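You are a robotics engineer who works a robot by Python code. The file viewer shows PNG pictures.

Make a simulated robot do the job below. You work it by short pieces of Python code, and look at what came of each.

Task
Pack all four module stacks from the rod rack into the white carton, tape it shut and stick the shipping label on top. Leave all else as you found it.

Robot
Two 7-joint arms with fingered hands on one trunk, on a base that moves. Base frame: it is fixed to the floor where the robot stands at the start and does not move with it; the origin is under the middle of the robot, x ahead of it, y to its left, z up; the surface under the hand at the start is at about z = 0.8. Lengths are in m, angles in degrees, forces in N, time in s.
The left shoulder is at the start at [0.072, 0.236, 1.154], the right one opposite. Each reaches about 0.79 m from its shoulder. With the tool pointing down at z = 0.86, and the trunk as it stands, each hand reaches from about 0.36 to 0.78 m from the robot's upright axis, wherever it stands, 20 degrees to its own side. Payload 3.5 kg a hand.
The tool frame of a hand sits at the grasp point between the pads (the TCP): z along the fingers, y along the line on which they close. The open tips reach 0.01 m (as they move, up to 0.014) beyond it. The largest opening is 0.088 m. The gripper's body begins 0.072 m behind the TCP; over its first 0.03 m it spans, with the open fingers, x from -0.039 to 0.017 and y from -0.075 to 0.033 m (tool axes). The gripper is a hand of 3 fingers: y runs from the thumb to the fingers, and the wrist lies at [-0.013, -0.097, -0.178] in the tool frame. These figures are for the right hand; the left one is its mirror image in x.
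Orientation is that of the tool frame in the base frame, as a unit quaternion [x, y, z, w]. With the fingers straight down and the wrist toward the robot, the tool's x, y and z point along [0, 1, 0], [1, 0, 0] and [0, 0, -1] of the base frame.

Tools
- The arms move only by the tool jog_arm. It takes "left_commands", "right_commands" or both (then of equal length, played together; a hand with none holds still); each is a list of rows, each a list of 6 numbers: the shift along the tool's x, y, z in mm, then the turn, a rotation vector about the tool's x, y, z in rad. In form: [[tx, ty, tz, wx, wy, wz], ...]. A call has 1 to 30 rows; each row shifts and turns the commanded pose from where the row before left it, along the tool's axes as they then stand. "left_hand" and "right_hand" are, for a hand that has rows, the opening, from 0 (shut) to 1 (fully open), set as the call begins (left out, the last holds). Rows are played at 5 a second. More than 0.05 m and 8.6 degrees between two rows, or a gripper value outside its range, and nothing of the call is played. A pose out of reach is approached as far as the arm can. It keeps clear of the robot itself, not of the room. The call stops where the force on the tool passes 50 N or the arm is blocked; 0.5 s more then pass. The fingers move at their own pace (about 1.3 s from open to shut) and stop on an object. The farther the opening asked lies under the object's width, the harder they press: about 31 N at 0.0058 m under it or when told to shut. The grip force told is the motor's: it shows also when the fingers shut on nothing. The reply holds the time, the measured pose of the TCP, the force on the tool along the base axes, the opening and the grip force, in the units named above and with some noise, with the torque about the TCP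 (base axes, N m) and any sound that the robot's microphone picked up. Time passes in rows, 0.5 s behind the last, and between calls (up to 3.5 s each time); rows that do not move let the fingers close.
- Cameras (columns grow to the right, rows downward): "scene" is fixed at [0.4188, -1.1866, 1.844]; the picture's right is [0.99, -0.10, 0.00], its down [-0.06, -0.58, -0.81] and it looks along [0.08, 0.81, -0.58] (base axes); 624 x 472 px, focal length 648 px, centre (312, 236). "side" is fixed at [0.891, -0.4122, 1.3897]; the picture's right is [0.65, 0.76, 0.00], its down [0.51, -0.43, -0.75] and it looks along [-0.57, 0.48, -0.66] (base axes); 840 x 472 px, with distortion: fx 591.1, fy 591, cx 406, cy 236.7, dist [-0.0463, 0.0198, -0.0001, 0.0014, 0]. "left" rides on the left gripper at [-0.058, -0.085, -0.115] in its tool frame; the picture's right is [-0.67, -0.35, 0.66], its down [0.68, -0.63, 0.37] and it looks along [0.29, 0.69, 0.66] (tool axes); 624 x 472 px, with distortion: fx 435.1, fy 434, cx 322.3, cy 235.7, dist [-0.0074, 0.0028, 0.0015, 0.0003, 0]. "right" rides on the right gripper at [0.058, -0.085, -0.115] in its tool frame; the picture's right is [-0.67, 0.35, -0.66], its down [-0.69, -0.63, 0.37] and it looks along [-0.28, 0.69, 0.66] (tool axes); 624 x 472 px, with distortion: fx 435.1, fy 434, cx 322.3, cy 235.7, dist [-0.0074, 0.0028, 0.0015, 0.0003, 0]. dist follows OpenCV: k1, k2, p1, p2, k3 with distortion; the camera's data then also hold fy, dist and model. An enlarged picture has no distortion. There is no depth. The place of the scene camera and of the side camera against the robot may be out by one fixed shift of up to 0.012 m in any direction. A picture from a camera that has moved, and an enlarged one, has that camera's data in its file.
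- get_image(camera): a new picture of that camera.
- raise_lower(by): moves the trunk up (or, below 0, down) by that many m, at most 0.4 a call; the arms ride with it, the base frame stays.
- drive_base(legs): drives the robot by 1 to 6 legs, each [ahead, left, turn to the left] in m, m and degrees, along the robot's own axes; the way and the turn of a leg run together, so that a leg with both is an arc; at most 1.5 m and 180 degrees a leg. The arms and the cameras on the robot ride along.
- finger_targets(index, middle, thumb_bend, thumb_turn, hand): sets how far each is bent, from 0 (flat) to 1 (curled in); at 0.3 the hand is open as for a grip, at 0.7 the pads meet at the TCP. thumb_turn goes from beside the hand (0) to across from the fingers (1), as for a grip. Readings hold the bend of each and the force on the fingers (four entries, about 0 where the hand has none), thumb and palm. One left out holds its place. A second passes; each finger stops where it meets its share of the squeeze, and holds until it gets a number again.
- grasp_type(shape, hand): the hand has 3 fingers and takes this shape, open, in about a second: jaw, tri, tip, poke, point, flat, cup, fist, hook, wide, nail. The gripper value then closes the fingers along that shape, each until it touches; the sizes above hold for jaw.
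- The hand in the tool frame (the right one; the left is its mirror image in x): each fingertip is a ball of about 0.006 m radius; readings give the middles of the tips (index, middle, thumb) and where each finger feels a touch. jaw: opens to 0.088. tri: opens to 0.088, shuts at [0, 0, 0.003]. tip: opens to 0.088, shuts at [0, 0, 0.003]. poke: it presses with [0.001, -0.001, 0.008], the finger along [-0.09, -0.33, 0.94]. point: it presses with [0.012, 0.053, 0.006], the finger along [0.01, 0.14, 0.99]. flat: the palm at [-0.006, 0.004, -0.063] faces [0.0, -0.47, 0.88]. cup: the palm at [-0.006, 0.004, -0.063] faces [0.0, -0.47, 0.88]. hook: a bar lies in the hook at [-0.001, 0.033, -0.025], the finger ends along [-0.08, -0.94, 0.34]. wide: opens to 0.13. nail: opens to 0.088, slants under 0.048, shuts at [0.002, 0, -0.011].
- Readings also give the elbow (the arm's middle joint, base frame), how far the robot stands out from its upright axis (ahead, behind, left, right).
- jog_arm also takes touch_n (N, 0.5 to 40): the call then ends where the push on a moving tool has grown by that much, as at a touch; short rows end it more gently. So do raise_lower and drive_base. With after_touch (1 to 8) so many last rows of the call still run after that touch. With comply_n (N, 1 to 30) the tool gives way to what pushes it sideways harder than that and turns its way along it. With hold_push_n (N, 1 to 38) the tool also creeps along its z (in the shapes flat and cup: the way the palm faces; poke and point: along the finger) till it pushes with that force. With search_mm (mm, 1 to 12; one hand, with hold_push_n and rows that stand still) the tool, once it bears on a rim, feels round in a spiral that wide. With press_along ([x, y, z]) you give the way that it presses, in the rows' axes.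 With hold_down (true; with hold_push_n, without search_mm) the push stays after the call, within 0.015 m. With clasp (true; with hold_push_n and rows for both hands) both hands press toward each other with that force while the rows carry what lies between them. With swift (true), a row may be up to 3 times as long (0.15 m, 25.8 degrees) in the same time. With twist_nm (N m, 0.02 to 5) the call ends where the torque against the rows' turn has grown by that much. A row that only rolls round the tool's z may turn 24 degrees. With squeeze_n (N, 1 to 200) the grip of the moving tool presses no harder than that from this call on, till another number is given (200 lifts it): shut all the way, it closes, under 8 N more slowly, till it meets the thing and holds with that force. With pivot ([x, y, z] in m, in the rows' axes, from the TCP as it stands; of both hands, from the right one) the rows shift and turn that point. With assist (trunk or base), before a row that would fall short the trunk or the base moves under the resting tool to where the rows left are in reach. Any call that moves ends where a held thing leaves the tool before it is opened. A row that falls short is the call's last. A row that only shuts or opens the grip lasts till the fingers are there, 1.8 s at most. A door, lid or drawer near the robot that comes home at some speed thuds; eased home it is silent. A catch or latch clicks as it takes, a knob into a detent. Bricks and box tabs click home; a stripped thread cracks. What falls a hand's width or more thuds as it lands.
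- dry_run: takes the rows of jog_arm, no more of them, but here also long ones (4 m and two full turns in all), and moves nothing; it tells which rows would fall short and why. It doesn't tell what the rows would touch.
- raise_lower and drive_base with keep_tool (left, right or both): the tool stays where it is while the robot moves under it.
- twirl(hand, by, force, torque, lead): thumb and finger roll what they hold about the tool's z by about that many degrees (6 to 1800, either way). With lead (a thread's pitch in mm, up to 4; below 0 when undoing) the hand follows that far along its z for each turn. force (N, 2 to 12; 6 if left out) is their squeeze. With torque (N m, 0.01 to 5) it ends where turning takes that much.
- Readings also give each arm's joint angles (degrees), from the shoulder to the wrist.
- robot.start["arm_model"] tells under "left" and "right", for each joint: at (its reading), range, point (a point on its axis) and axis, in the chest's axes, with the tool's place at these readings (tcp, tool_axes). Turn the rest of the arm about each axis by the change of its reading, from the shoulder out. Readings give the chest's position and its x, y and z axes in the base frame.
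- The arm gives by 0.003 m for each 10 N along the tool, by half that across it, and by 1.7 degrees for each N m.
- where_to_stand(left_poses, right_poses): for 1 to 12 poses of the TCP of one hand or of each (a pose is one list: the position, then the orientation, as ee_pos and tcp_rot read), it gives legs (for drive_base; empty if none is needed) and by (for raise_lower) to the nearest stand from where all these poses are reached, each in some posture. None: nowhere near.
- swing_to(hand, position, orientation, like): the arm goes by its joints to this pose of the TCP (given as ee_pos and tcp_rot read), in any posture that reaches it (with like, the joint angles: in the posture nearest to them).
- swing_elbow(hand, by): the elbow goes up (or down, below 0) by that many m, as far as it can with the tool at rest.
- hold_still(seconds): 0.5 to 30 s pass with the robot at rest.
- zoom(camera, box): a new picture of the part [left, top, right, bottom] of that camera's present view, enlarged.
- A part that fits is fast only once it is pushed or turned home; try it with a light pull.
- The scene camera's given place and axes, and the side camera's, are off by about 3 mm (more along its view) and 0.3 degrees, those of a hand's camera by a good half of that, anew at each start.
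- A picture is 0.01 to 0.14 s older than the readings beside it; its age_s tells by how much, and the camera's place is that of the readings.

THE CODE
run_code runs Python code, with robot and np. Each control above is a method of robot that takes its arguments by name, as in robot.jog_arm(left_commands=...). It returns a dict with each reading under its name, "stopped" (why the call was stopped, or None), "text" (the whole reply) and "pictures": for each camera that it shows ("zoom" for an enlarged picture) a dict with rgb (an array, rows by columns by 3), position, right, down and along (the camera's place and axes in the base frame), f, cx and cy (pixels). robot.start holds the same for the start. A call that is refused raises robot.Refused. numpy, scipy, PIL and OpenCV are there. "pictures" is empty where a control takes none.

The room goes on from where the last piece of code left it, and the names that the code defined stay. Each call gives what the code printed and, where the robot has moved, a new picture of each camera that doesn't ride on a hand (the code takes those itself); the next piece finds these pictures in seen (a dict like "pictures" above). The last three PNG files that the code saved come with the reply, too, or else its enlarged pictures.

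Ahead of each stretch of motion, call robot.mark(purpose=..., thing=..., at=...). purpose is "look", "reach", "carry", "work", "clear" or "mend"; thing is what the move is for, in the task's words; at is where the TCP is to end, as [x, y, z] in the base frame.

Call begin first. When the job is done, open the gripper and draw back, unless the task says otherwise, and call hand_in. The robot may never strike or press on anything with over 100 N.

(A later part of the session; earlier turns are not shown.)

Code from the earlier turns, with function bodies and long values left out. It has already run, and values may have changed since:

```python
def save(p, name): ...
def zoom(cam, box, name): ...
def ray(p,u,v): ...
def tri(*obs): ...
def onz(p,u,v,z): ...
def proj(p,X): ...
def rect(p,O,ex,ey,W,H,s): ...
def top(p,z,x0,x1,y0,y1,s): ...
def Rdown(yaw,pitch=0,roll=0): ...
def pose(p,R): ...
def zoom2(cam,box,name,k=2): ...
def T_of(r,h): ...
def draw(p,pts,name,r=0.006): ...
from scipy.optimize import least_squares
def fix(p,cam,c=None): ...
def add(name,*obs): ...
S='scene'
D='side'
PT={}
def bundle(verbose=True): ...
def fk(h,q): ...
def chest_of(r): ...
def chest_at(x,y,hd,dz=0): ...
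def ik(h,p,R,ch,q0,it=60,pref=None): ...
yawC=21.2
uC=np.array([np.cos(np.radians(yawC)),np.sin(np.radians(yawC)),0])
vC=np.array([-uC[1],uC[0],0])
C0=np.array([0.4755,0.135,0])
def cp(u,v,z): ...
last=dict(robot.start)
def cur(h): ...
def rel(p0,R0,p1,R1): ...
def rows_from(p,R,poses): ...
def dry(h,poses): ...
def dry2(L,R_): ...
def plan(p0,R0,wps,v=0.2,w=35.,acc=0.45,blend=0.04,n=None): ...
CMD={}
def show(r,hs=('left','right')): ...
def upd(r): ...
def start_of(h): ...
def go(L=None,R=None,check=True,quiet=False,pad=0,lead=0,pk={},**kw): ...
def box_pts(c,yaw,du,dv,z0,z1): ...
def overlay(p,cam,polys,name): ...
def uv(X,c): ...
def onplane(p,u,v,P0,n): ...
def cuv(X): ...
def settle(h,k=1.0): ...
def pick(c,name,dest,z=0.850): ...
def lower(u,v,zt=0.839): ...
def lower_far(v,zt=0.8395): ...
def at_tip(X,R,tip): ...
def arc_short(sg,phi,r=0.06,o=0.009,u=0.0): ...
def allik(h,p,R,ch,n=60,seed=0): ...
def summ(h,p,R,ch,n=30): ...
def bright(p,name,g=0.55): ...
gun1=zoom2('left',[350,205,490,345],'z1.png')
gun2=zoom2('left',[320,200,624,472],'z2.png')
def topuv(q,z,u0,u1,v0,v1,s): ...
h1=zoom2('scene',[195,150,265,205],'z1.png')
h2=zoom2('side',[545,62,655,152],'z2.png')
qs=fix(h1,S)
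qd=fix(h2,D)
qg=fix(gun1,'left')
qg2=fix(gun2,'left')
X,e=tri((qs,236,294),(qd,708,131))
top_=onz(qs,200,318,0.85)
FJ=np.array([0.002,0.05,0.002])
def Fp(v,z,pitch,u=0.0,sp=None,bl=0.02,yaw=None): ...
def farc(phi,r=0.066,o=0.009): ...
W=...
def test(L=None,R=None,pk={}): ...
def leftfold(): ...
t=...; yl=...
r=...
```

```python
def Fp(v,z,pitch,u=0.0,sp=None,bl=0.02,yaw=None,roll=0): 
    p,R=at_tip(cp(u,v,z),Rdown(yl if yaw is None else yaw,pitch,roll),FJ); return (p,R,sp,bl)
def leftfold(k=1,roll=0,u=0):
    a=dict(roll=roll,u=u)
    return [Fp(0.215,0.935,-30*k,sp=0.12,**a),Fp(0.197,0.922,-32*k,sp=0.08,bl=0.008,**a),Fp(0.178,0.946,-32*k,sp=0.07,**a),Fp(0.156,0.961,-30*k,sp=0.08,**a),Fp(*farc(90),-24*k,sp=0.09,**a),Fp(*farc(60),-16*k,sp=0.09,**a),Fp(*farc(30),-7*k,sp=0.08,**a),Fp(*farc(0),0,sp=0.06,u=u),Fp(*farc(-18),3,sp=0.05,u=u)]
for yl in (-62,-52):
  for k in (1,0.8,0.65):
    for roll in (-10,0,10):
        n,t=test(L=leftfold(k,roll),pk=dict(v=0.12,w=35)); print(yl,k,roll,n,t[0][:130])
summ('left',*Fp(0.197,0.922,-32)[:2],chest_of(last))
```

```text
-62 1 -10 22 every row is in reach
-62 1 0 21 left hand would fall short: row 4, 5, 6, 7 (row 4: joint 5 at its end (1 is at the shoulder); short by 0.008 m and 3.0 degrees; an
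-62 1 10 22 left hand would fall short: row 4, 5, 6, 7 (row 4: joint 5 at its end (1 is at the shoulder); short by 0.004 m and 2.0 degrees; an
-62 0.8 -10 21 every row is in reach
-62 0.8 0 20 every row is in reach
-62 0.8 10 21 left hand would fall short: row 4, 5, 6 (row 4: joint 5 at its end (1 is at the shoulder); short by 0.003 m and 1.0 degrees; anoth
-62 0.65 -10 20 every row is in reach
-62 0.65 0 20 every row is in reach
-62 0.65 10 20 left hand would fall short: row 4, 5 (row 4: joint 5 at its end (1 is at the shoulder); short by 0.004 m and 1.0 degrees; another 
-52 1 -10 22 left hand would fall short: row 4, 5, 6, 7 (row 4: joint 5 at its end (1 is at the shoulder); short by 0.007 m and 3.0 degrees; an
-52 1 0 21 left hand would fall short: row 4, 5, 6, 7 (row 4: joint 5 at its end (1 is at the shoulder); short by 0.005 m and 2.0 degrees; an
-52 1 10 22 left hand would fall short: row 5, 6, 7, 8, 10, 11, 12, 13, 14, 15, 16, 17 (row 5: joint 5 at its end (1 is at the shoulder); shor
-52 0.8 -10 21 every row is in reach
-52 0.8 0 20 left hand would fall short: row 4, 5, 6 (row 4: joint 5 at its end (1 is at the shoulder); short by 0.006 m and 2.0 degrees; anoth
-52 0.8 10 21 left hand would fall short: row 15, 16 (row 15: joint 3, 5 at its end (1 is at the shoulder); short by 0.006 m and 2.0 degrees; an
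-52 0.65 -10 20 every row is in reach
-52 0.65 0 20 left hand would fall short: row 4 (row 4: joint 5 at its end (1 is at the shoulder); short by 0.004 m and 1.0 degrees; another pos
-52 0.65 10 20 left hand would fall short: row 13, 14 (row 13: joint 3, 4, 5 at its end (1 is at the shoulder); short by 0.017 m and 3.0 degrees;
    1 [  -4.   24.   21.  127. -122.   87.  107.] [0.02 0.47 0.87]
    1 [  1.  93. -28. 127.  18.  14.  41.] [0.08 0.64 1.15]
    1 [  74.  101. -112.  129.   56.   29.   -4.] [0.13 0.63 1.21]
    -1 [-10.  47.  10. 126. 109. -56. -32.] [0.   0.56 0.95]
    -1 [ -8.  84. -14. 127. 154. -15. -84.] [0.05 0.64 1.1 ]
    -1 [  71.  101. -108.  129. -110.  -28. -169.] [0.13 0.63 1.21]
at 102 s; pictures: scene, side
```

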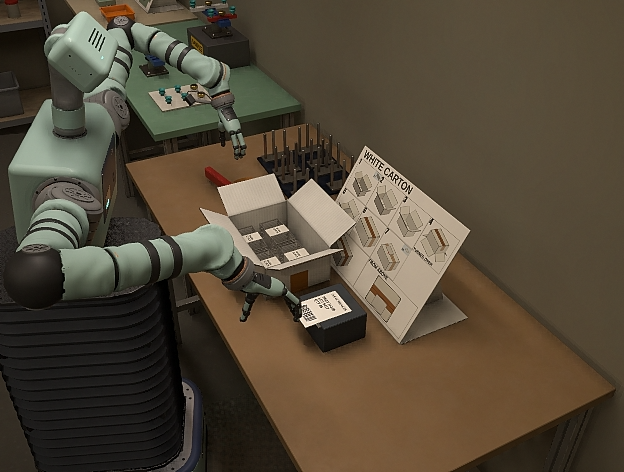

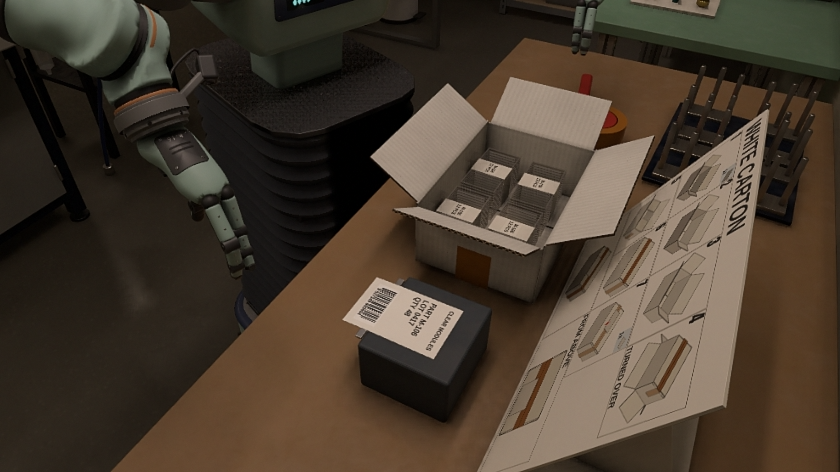

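```python
yl=-63
r=go(L=leftfold(0.85,-11),left_hand=1.0,pad=3,pk=dict(v=0.12,w=35))
print(r['left_finger forces'],r.get('left_touch'))
g1=zoom2('side',[380,20,670,280],'z1.png'); g3=zoom2('scene',[190,140,360,300],'z3.png')
```

```text
t 107.3 stopped: None
left [0.4317, 0.227, 0.8969] [0.972, 0.235, -0.004, -0.024] F [0.9, -1.7, 2.3] M [-0.11, -0.1, -0.03] w 0.085 g 0.1 q [59.7, 65.0, -57.1, 121.4, 91.2, -64.4, 22.6] el [0.2614, 0.5644, 1.0923]
  | ["left joints allow a turn about the tool's z of: [120.0, -90.0]"]
[0.0, 2.4, 0.0, 0.0, 0.1, 0.0] [None, [0.0117, 0.0532, 0.0086], None]
at 107 s; pictures: scene, side, z1.png, z3.png
```

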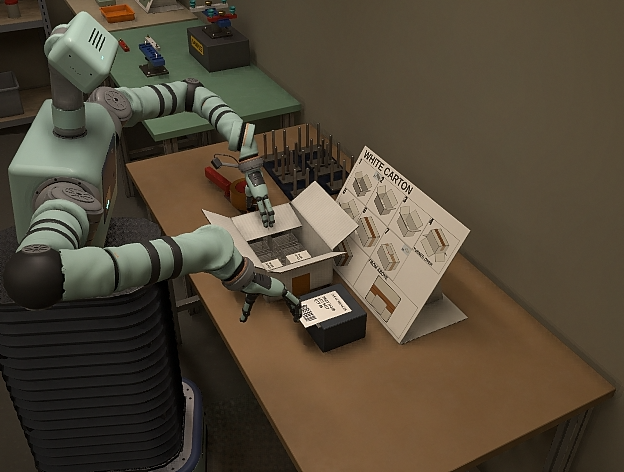

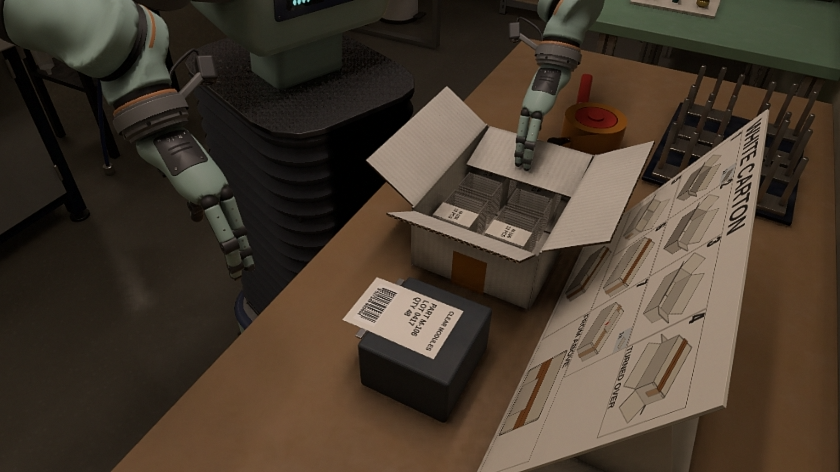

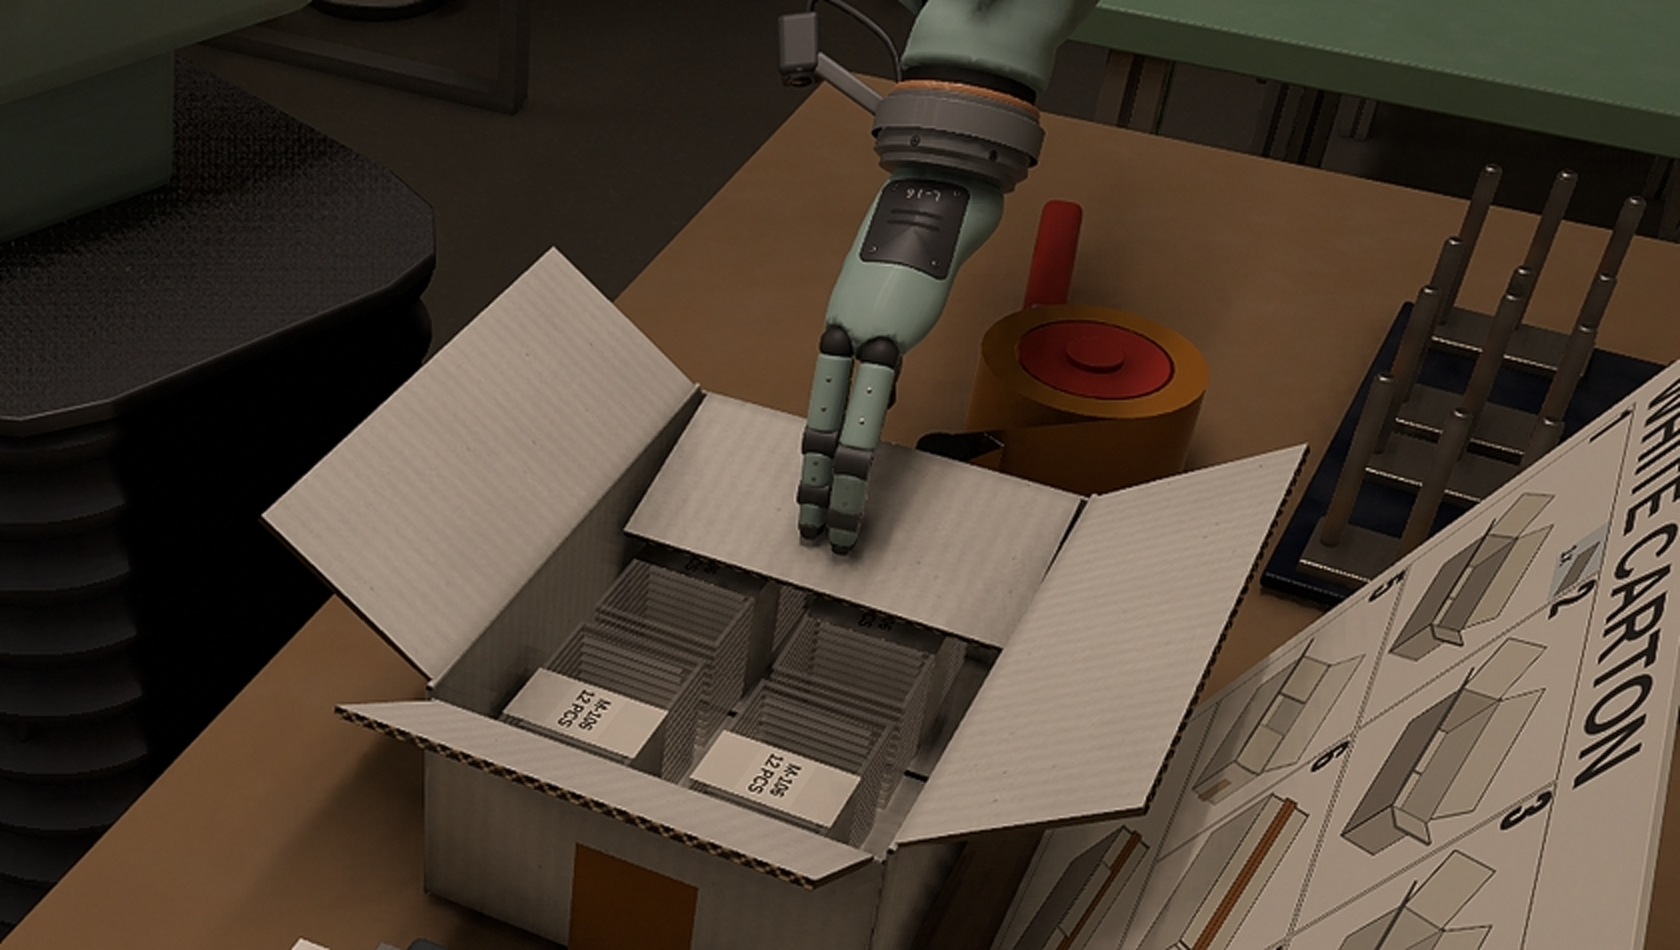

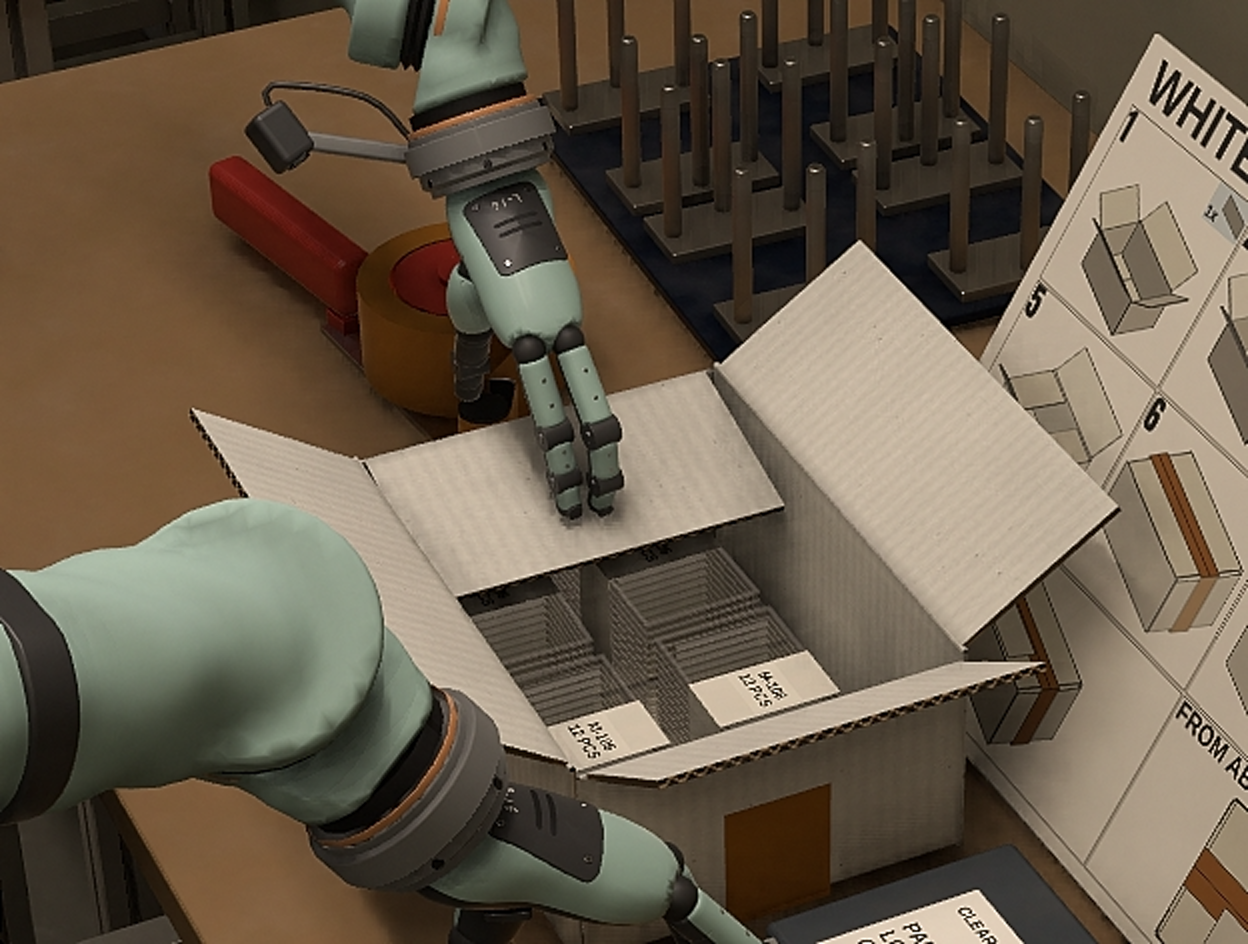

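```python
def fit_carton(obs, init=None):
    """obs: list of (cam pic fixed, u,v,(cu,cv,z))"""
    def f(x):
        t=np.radians(x[2]); u=np.array([np.cos(t),np.sin(t),0]); v=np.array([-u[1],u[0],0]); res=[]
        for q,a,b,c in obs:
            X=np.r_[x[:2],0]+c[0]*u+c[1]*v+[0,0,c[2]]; o,d=ray(q,a,b); e=(X-o)-d*((X-o)@d); res+=list(e)
        return np.array(res)*1000
    s=least_squares(f,[*C0[:2],yawC]); print('fit',s.x,np.abs(s.fun).max().round(2)); return s.x
def set_carton(x):
    global C0,yawC,uC,vC
    C0=np.r_[x[:2],0]; yawC=x[2]; uC=np.array([np.cos(np.radians(yawC)),np.sin(np.radians(yawC)),0]); vC=np.array([-uC[1],uC[0],0])
Cst=(C0.copy(),yawC,uC.copy(),vC.copy())
def cp0(u,v,z): return Cst[0]+u*Cst[2]+v*Cst[3]+np.array([0,0,z])
CK={k:cuv(PT[k]) for k in ['c_fl','c_fr','c_nr','c_fr_b','c_nr_b','tp1','tp2','ff_l','ff_r','rf_near','rf_far']}
for k,v in CK.items(): print(k,v)
qs=fix(g3,S); qd=fix(g1,D)
x=fit_carton([(qs,724,814,CK['tp1']),(qs,830,784,CK['tp2']),(qd,577,843,CK['tp1']),(qd,698,888,CK['tp2']),(qs,717,364,CK['c_fl']),(qd,1094,496,CK['c_fl']),(qs,964,648,CK['c_fr']),(qd,892,847,CK['c_fr']),(qd,430,683,CK['c_nr'])])
set_carton(x)
print('left flap tip',cuv(tri((qs,783,507),(qd,1004,645))[0]), cuv(onz(qd,625,530,0.888)), 'L tcp',cuv(last['left_ee_pos']))
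print('right flap tips',cuv(tri((qs,657,780),(qd,335,705))[0]),cuv(tri((qs,1043,663),(qd,813,881))[0]))
TIP=np.array([0.003,0,0.003])
def Gp(v,z,roll,yaw,pitch=0,u=0.0,sp=None,bl=0.02):
    p,R=at_tip(cp(u,-v,z),Rdown(yaw,pitch,roll),TIP); return (p,R,sp,bl)
def rightfold(yaw,k=1,pitch=0):
    a=dict(yaw=yaw,pitch=pitch)
    return [Gp(0.235,0.95,35*k,sp=0.15,**a),Gp(0.200,0.924,38*k,sp=0.08,bl=0.008,**a),Gp(0.181,0.948,38*k,sp=0.07,**a),Gp(0.159,0.964,36*k,sp=0.08,**a),Gp(*farc(90,0.07),30*k,sp=0.09,**a),Gp(*farc(60,0.07),21*k,sp=0.09,**a),Gp(*farc(30,0.068),12*k,sp=0.08,**a),Gp(*farc(0),8*k,sp=0.06,**a),Gp(*farc(-14),8*k,sp=0.05,**a)]
for yaw in (10,21,35,50):
    print(yaw,test(R=rightfold(yaw),pk=dict(v=0.15,w=35)))
```

```text
c_fl [0.0861 0.1191 0.905 ]
c_fr [ 0.0859 -0.1191  0.905 ]
c_nr [-0.0863 -0.1193  0.9054]
c_fr_b [ 0.0869 -0.1199  0.8042]
c_nr_b [-0.0862 -0.1211  0.8044]
tp1 [-0.0239 -0.1237  0.8615]
tp2 [ 0.0234 -0.1224  0.8603]
ff_l [0.1566 0.1155 0.9526]
ff_r [ 0.1573 -0.116   0.952 ]
rf_near [-0.0815 -0.1914  0.9488]
rf_far [ 0.0812 -0.1907  0.9476]
fit [ 0.4806  0.1245 20.2043] 0.61
left flap tip [0.0791 0.0365 0.8811] [-0.0767  0.0267  0.888 ] L tcp [-0.0105  0.1131  0.8969]
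right flap tips [-0.0818 -0.1918  0.9494] [ 0.081  -0.1913  0.9485]
10 (26, ['every row is in reach'])
21 (26, ['right hand would fall short: row 8 (row 8: joint 7 at its end (1 is at the shoulder); short by 0.025 m and 4.0 degrees; another posture of the arm reaches the last pose; with assist the robot looks for a place from which the rows are in reach)'])
35 (26, ['right hand would fall short: row 5, 6, 7, 8, 9 (row 5: joint 7 at its end (1 is at the shoulder); short by 0.011 m and 3.0 degrees; another posture of the arm reaches the last pose; with assist the robot looks for a place from which the rows are in reach)'])
50 (27, ['right hand would fall short: row 5, 6, 7, 8, 9, 10 (row 5: joint 7 at its end (1 is at the shoulder); short by 0.024 m and 7.0 degrees; another posture of the arm reaches the last pose; with assist the robot looks for a place from which the rows are in reach)'])
at 107 s; pictures: scene, side
```

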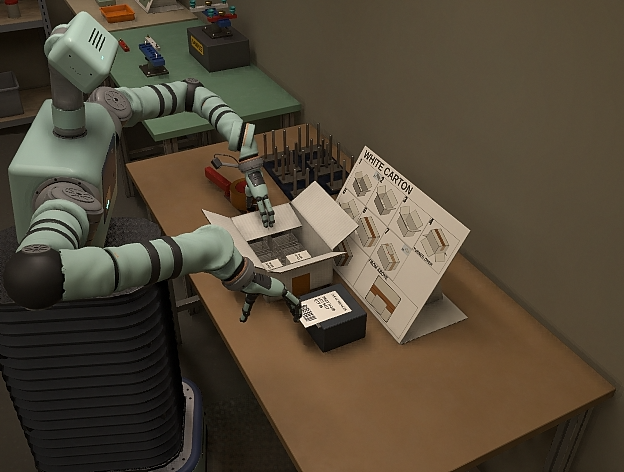

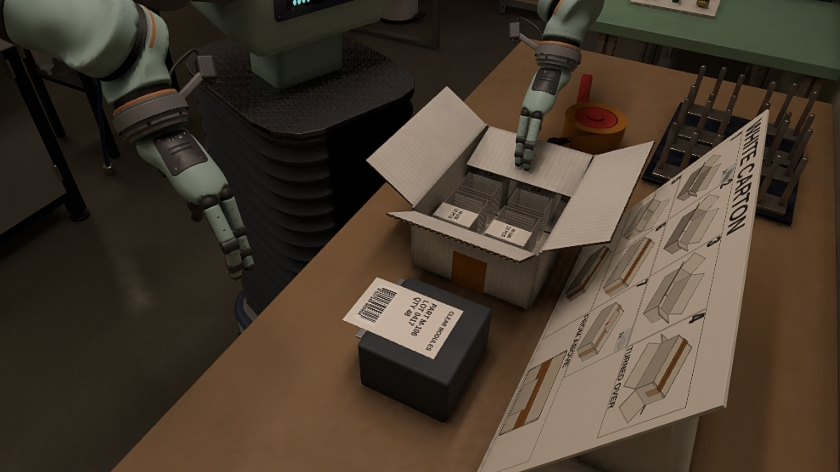

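```python
W=rightfold(12)
n,t=test(R=W,pk=dict(v=0.15,w=35)); print(t)
if t!=['every row is in reach']: W=rightfold(10)
robot.mark(purpose='work',thing='right short flap of the carton',at=list(W[-1][0]))
r=go(R=W,right_hand=0.08,pad=2,pk=dict(v=0.15,w=35)); show(r,['left'])
print(r['right_finger forces'],r.get('right_touch'),r['left_finger forces'],r.get('left_touch'))
g1=zoom2('side',[380,20,670,280],'z1.png'); g3=zoom2('scene',[190,140,360,300],'z3.png'); g2=zoom2('left',[0,0,624,472],'z2.png')
```

```text
['every row is in reach']
t 113.2 stopped: None
right [0.4976, 0.0729, 0.9014] [0.628, 0.775, 0.044, -0.054] F [1.6, 0.5, 3.3] M [-0.02, -0.03, -0.03] w 0.0071 g 0.1 q [88.9, 47.1, -86.6, 112.5, -153.9, 71.9, -110.1] el [0.3516, -0.2556, 1.1539]
  | ["right joints allow a turn about the tool's z of: [330.0, -40.0]"]
t 113.2 stopped: None
left [0.4318, 0.228, 0.8948] [0.972, 0.235, -0.004, -0.024] F [0.2, -0.5, 1.1] M [-0.07, -0.03, 0.0] w 0.085 g 0.1 q [59.7, 65.1, -57.1, 121.6, 91.2, -64.4, 22.7] el [0.2603, 0.5624, 1.094]
  | ["right joints allow a turn about the tool's z of: [330.0, -40.0]"]
[0.0, 3.1, 0.0, 0.1, 0.0, 0.0] [None, [-0.0132, 0.0072, 0.0089], None] [0.0, 1.8, 0.0, 0.0, 0.0, 0.1] [None, [0.0123, 0.0528, 0.009], None]
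at 113 s; pictures: scene, side, z1.png, z3.png, z2.png
```

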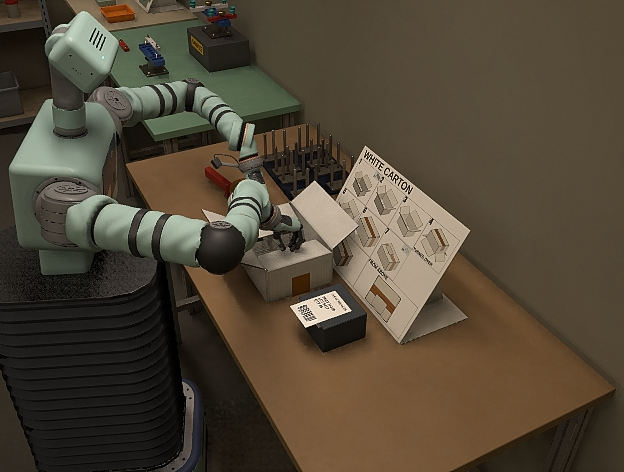

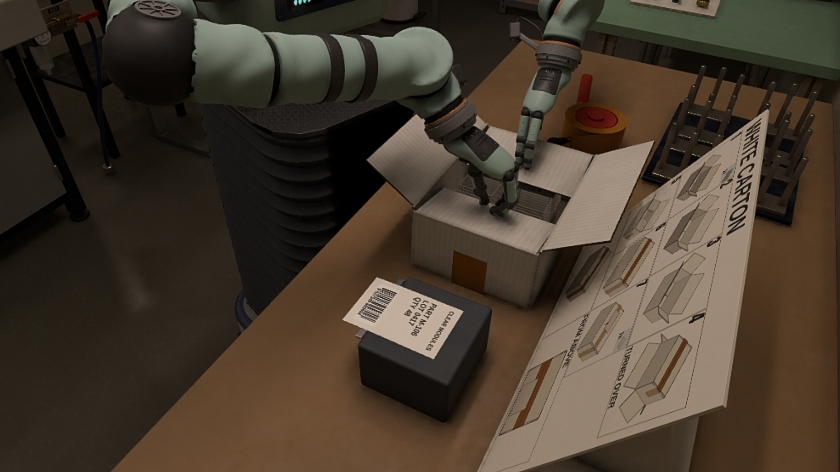

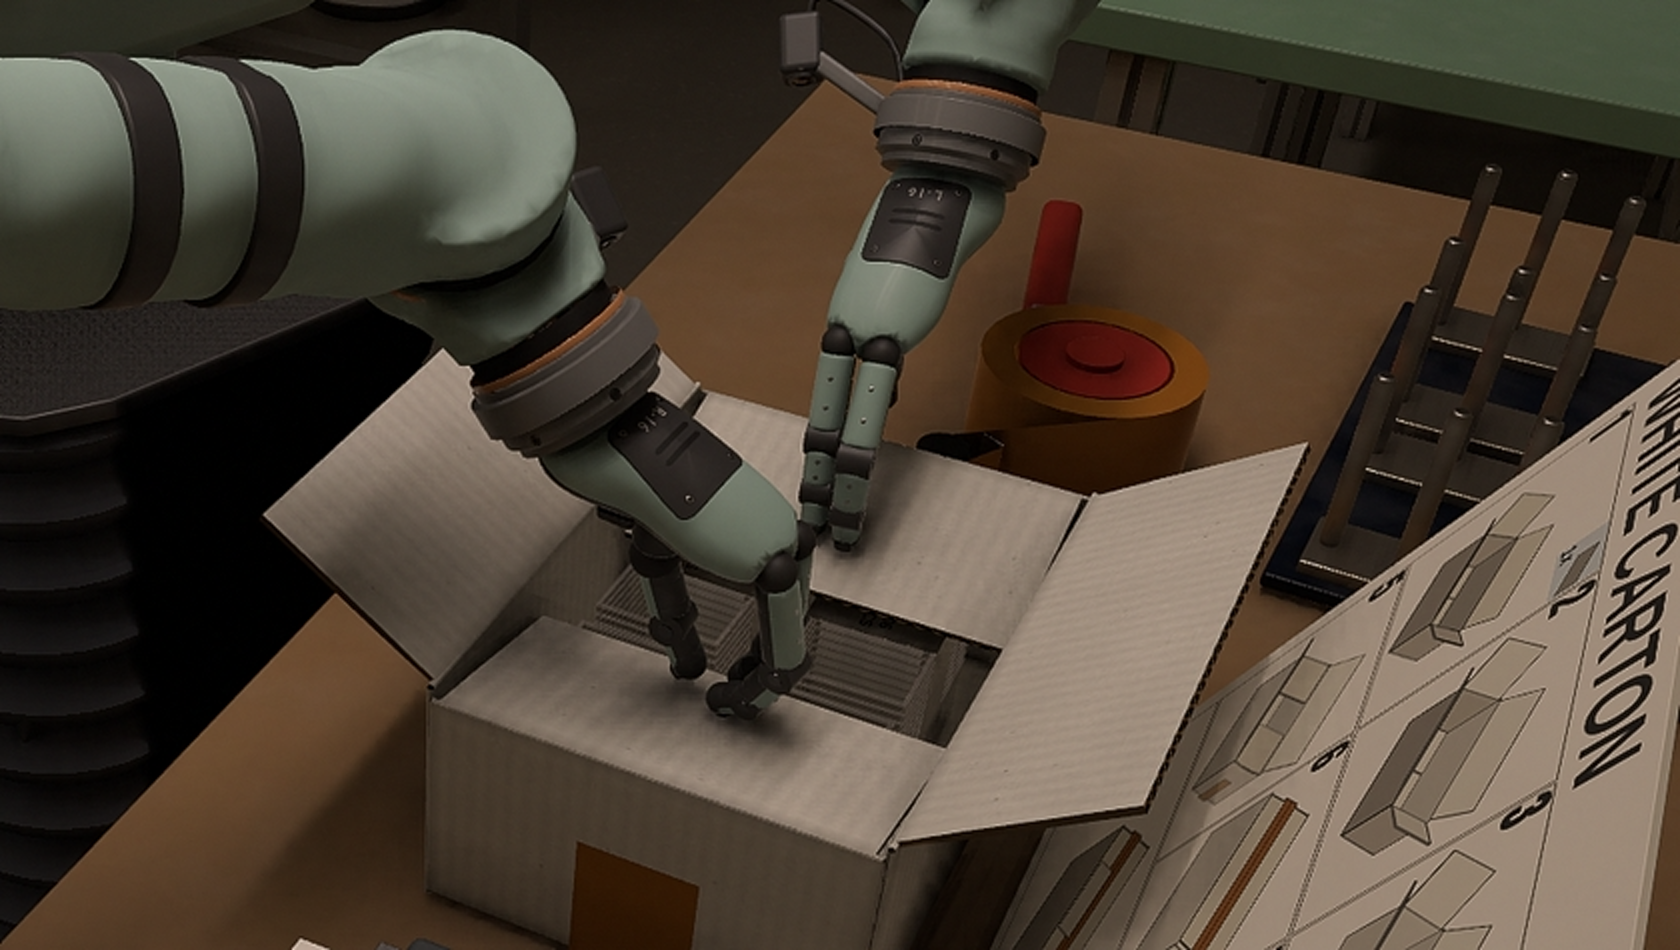

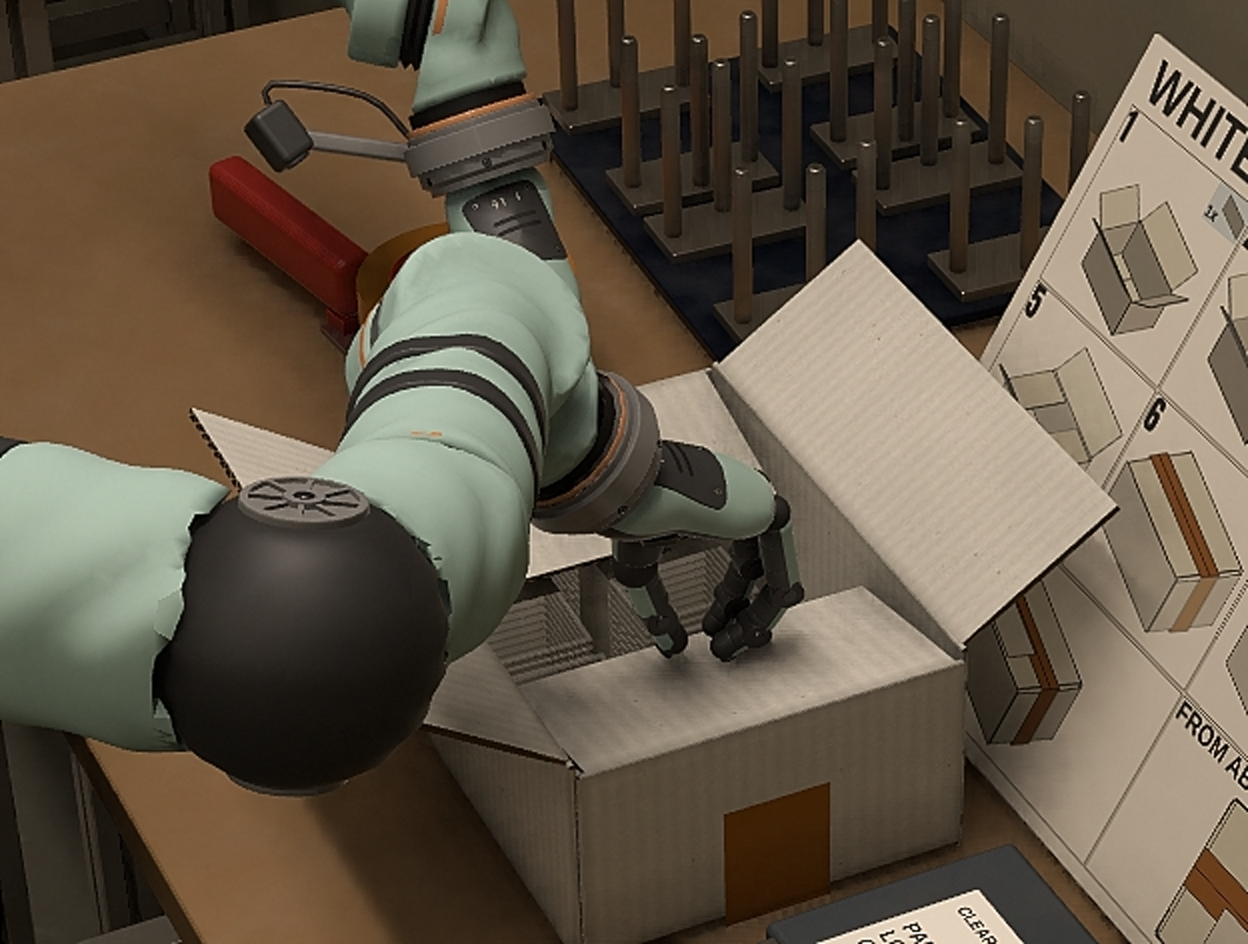

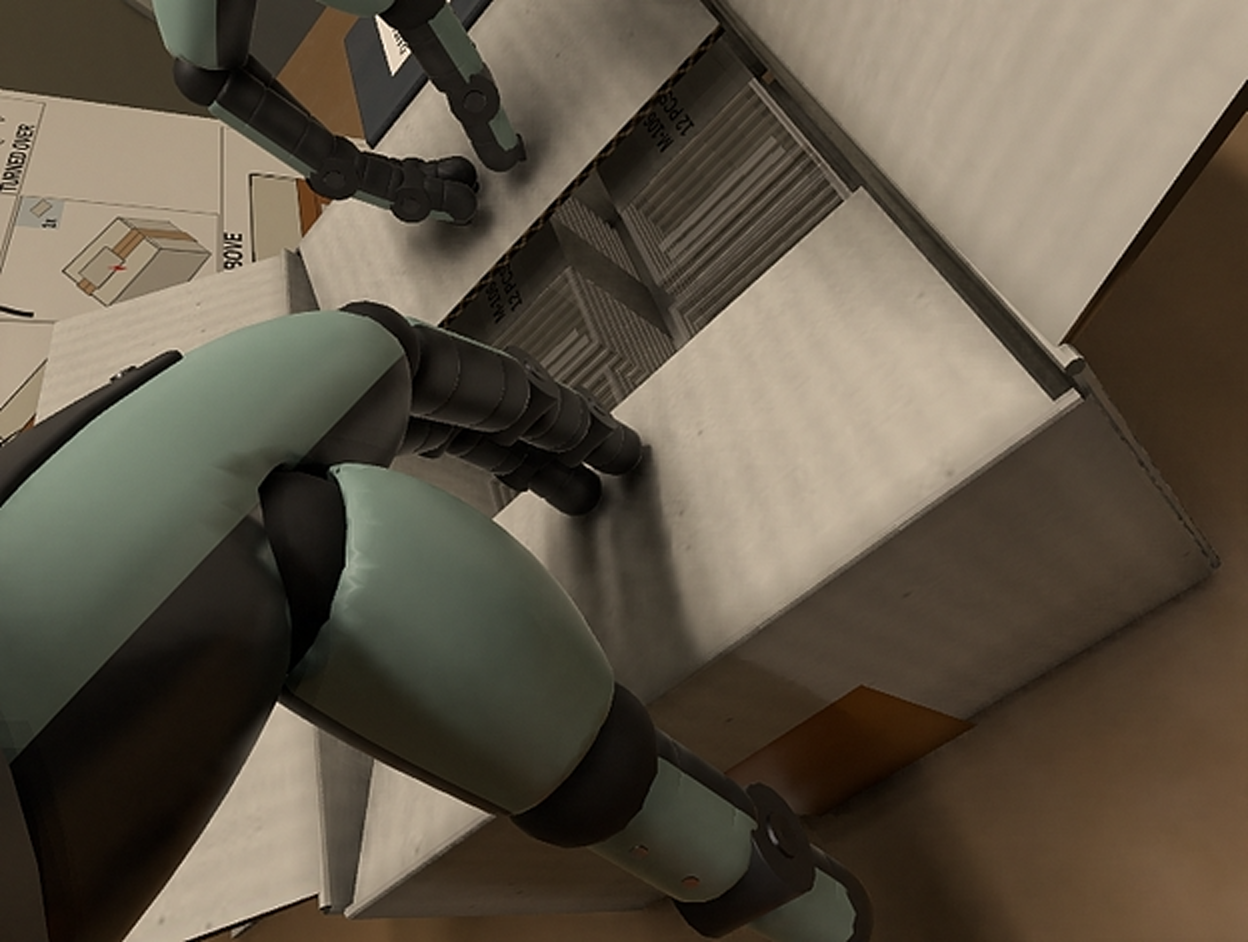

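```python
robot.mark(purpose='reach',thing='far long flap of the carton',at=list(cp(0.14,0.06,0.935)))
p0,R0_=CMD['left']
r=go(L=[(p0+0.006*vC+[0,0,0.025],R0_,0.05,0.01),(p0+0.015*uC+0.008*vC+[0,0,0.055],Rdown(-56,4),0.08)],pad=2)
print(r['left_finger forces'],r['right_finger forces'])
g1=zoom2('side',[380,20,670,280],'z1.png'); g3=zoom2('scene',[190,140,360,300],'z3.png'); g2=zoom2('left',[0,0,624,472],'z2.png')
```

```text
t 115.6 stopped: None
left [0.4415, 0.2419, 0.9509] [0.956, 0.293, -0.013, -0.031] F [-0.6, -0.2, -0.2] M [0.02, 0.01, -0.02] w 0.0851 g 0.1 q [67.0, 69.4, -55.6, 122.6, 98.7, -69.5, 31.7] el [0.264, 0.5692, 1.134]
  | ["left joints allow a turn about the tool's z of: [90.0, -90.0]"]
[0.0, 0.0, 0.0, 0.1, 0.1, 0.0] [0.0, 2.9, 0.0, 0.0, 0.1, 0.0]
at 116 s; pictures: scene, side, z1.png, z3.png, z2.png
```

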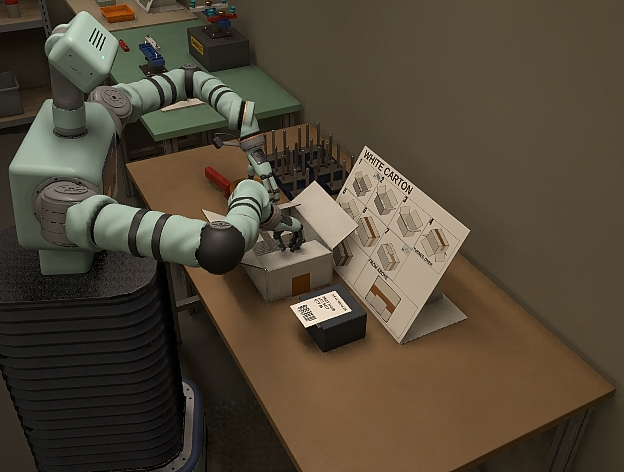

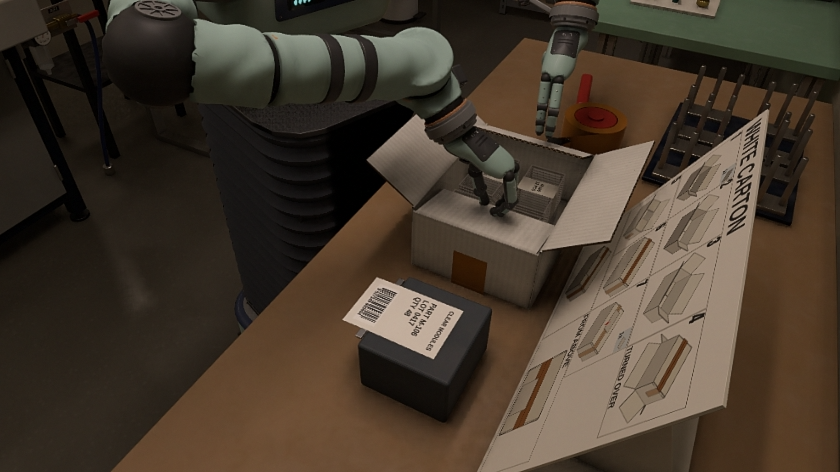

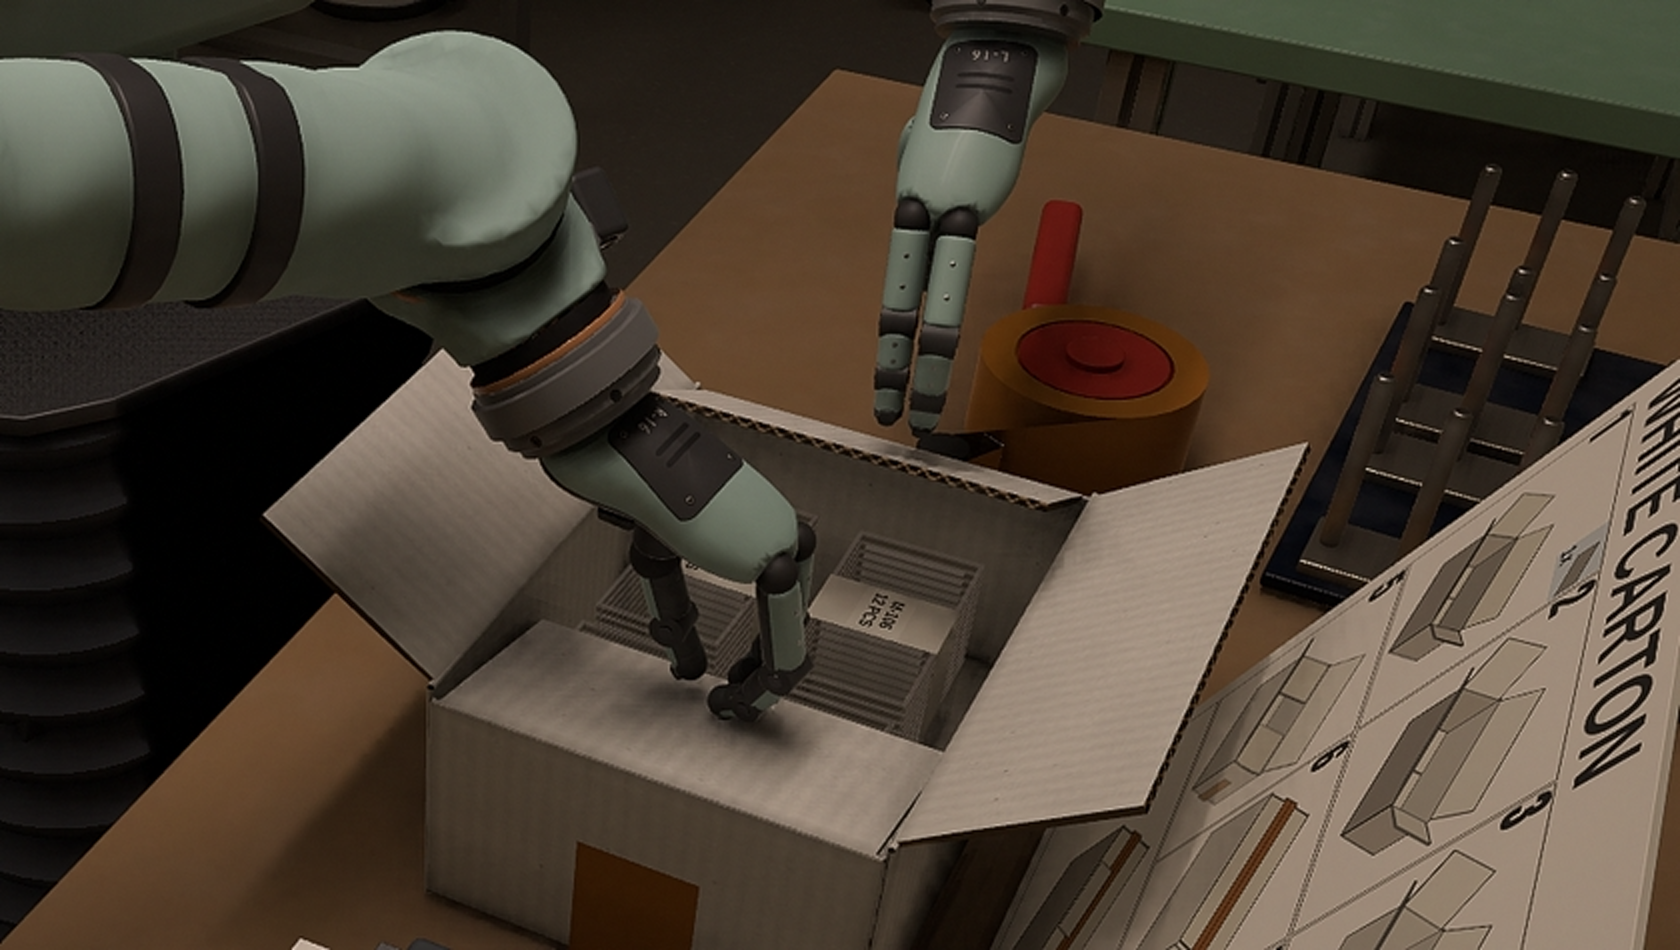

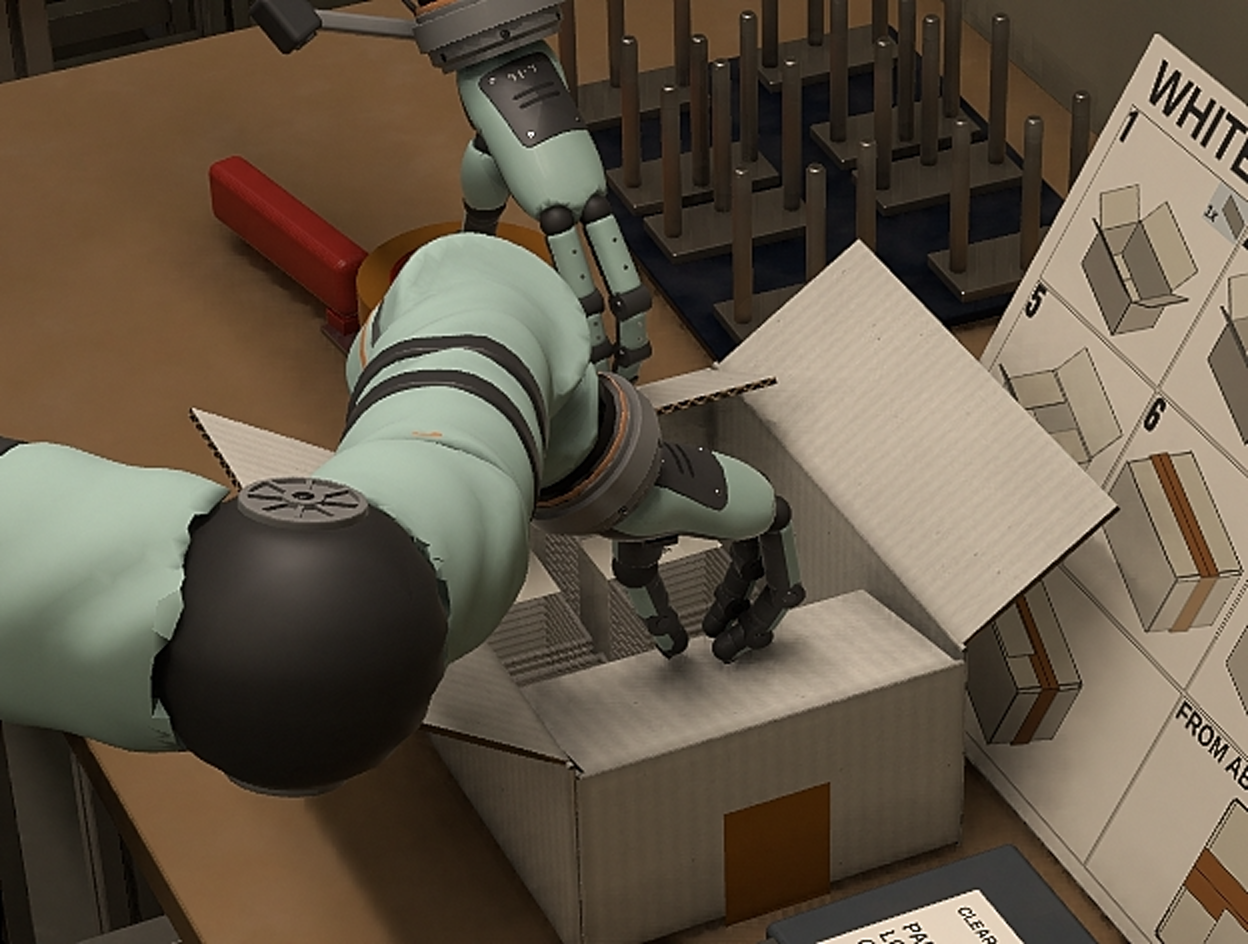

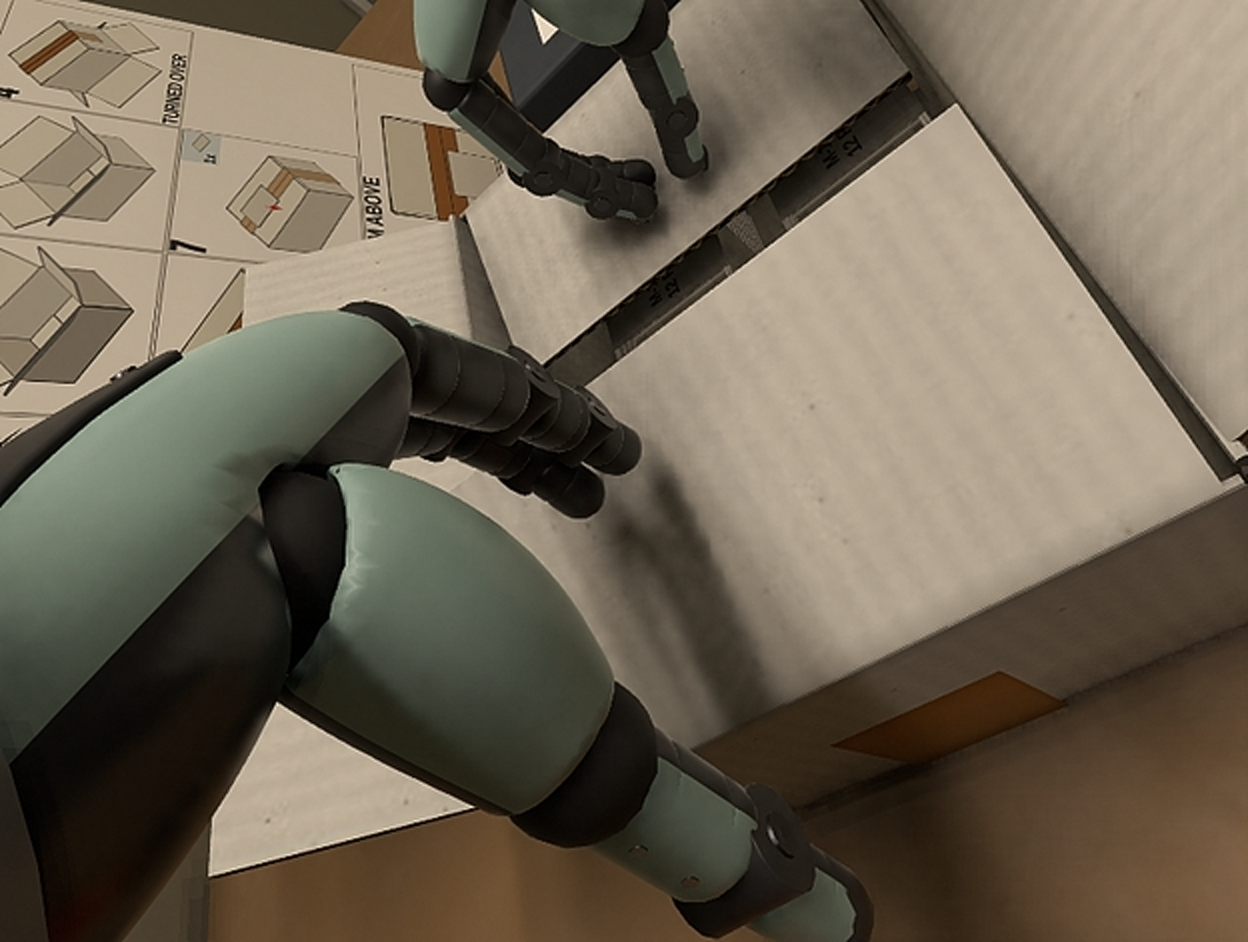

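```python
qs=fix(g3,S); qd=fix(g1,D); qq=fix(g2,'left')
X=cuv(tri((qs,775,376),(qd,1051,504))[0]); print(X, np.degrees(np.arctan2(X[2]-0.903,0.119-X[1])))
X=cuv(tri((qs,863,590),(qd,945,750))[0]); print(X, np.degrees(np.arctan2(X[2]-0.903,0.119+X[1])))
for k in ['bd_in2','bd_x2','bd_tl','bd_bot','bd_corner','lab1','lab2','lab3','lab4']: print(k,cuv(PT[k]))
print(cuv(last['right_ee_pos']),cuv(last['left_ee_pos']), cuv([0.15,0.27,0.87]),cuv([0.15,-0.07,0.87]),cuv([0.072,0.335,1.15]),cuv([0.072,-0.137,1.15]))
```

```text
[0.0818 0.0489 0.9403] 28.030873715997547
[ 0.0805 -0.0386  0.8845] -12.934538891434181
bd_in2 [ 0.1657 -0.2643  0.8896]
bd_x2 [ 0.2055 -0.0624  0.9634]
bd_tl [0.2623 0.0465 1.0655]
bd_bot [ 0.1211 -0.3745  0.8057]
bd_corner [ 0.2708 -0.3713  1.0653]
lab1 [-0.0765 -0.2257  0.8762]
lab2 [-0.0753 -0.3016  0.8762]
lab3 [ 0.0386 -0.2994  0.8764]
lab4 [ 0.0369 -0.2236  0.8763]
[-0.0017 -0.0544  0.9011] [0.0038 0.1237 0.9509] [-0.2601  0.2507  0.87  ] [-0.3775 -0.0684  0.87  ] [-0.3108  0.3386  1.15  ] [-0.4738 -0.1043  1.15  ]
at 116 s; pictures: none, as the robot has not moved
```

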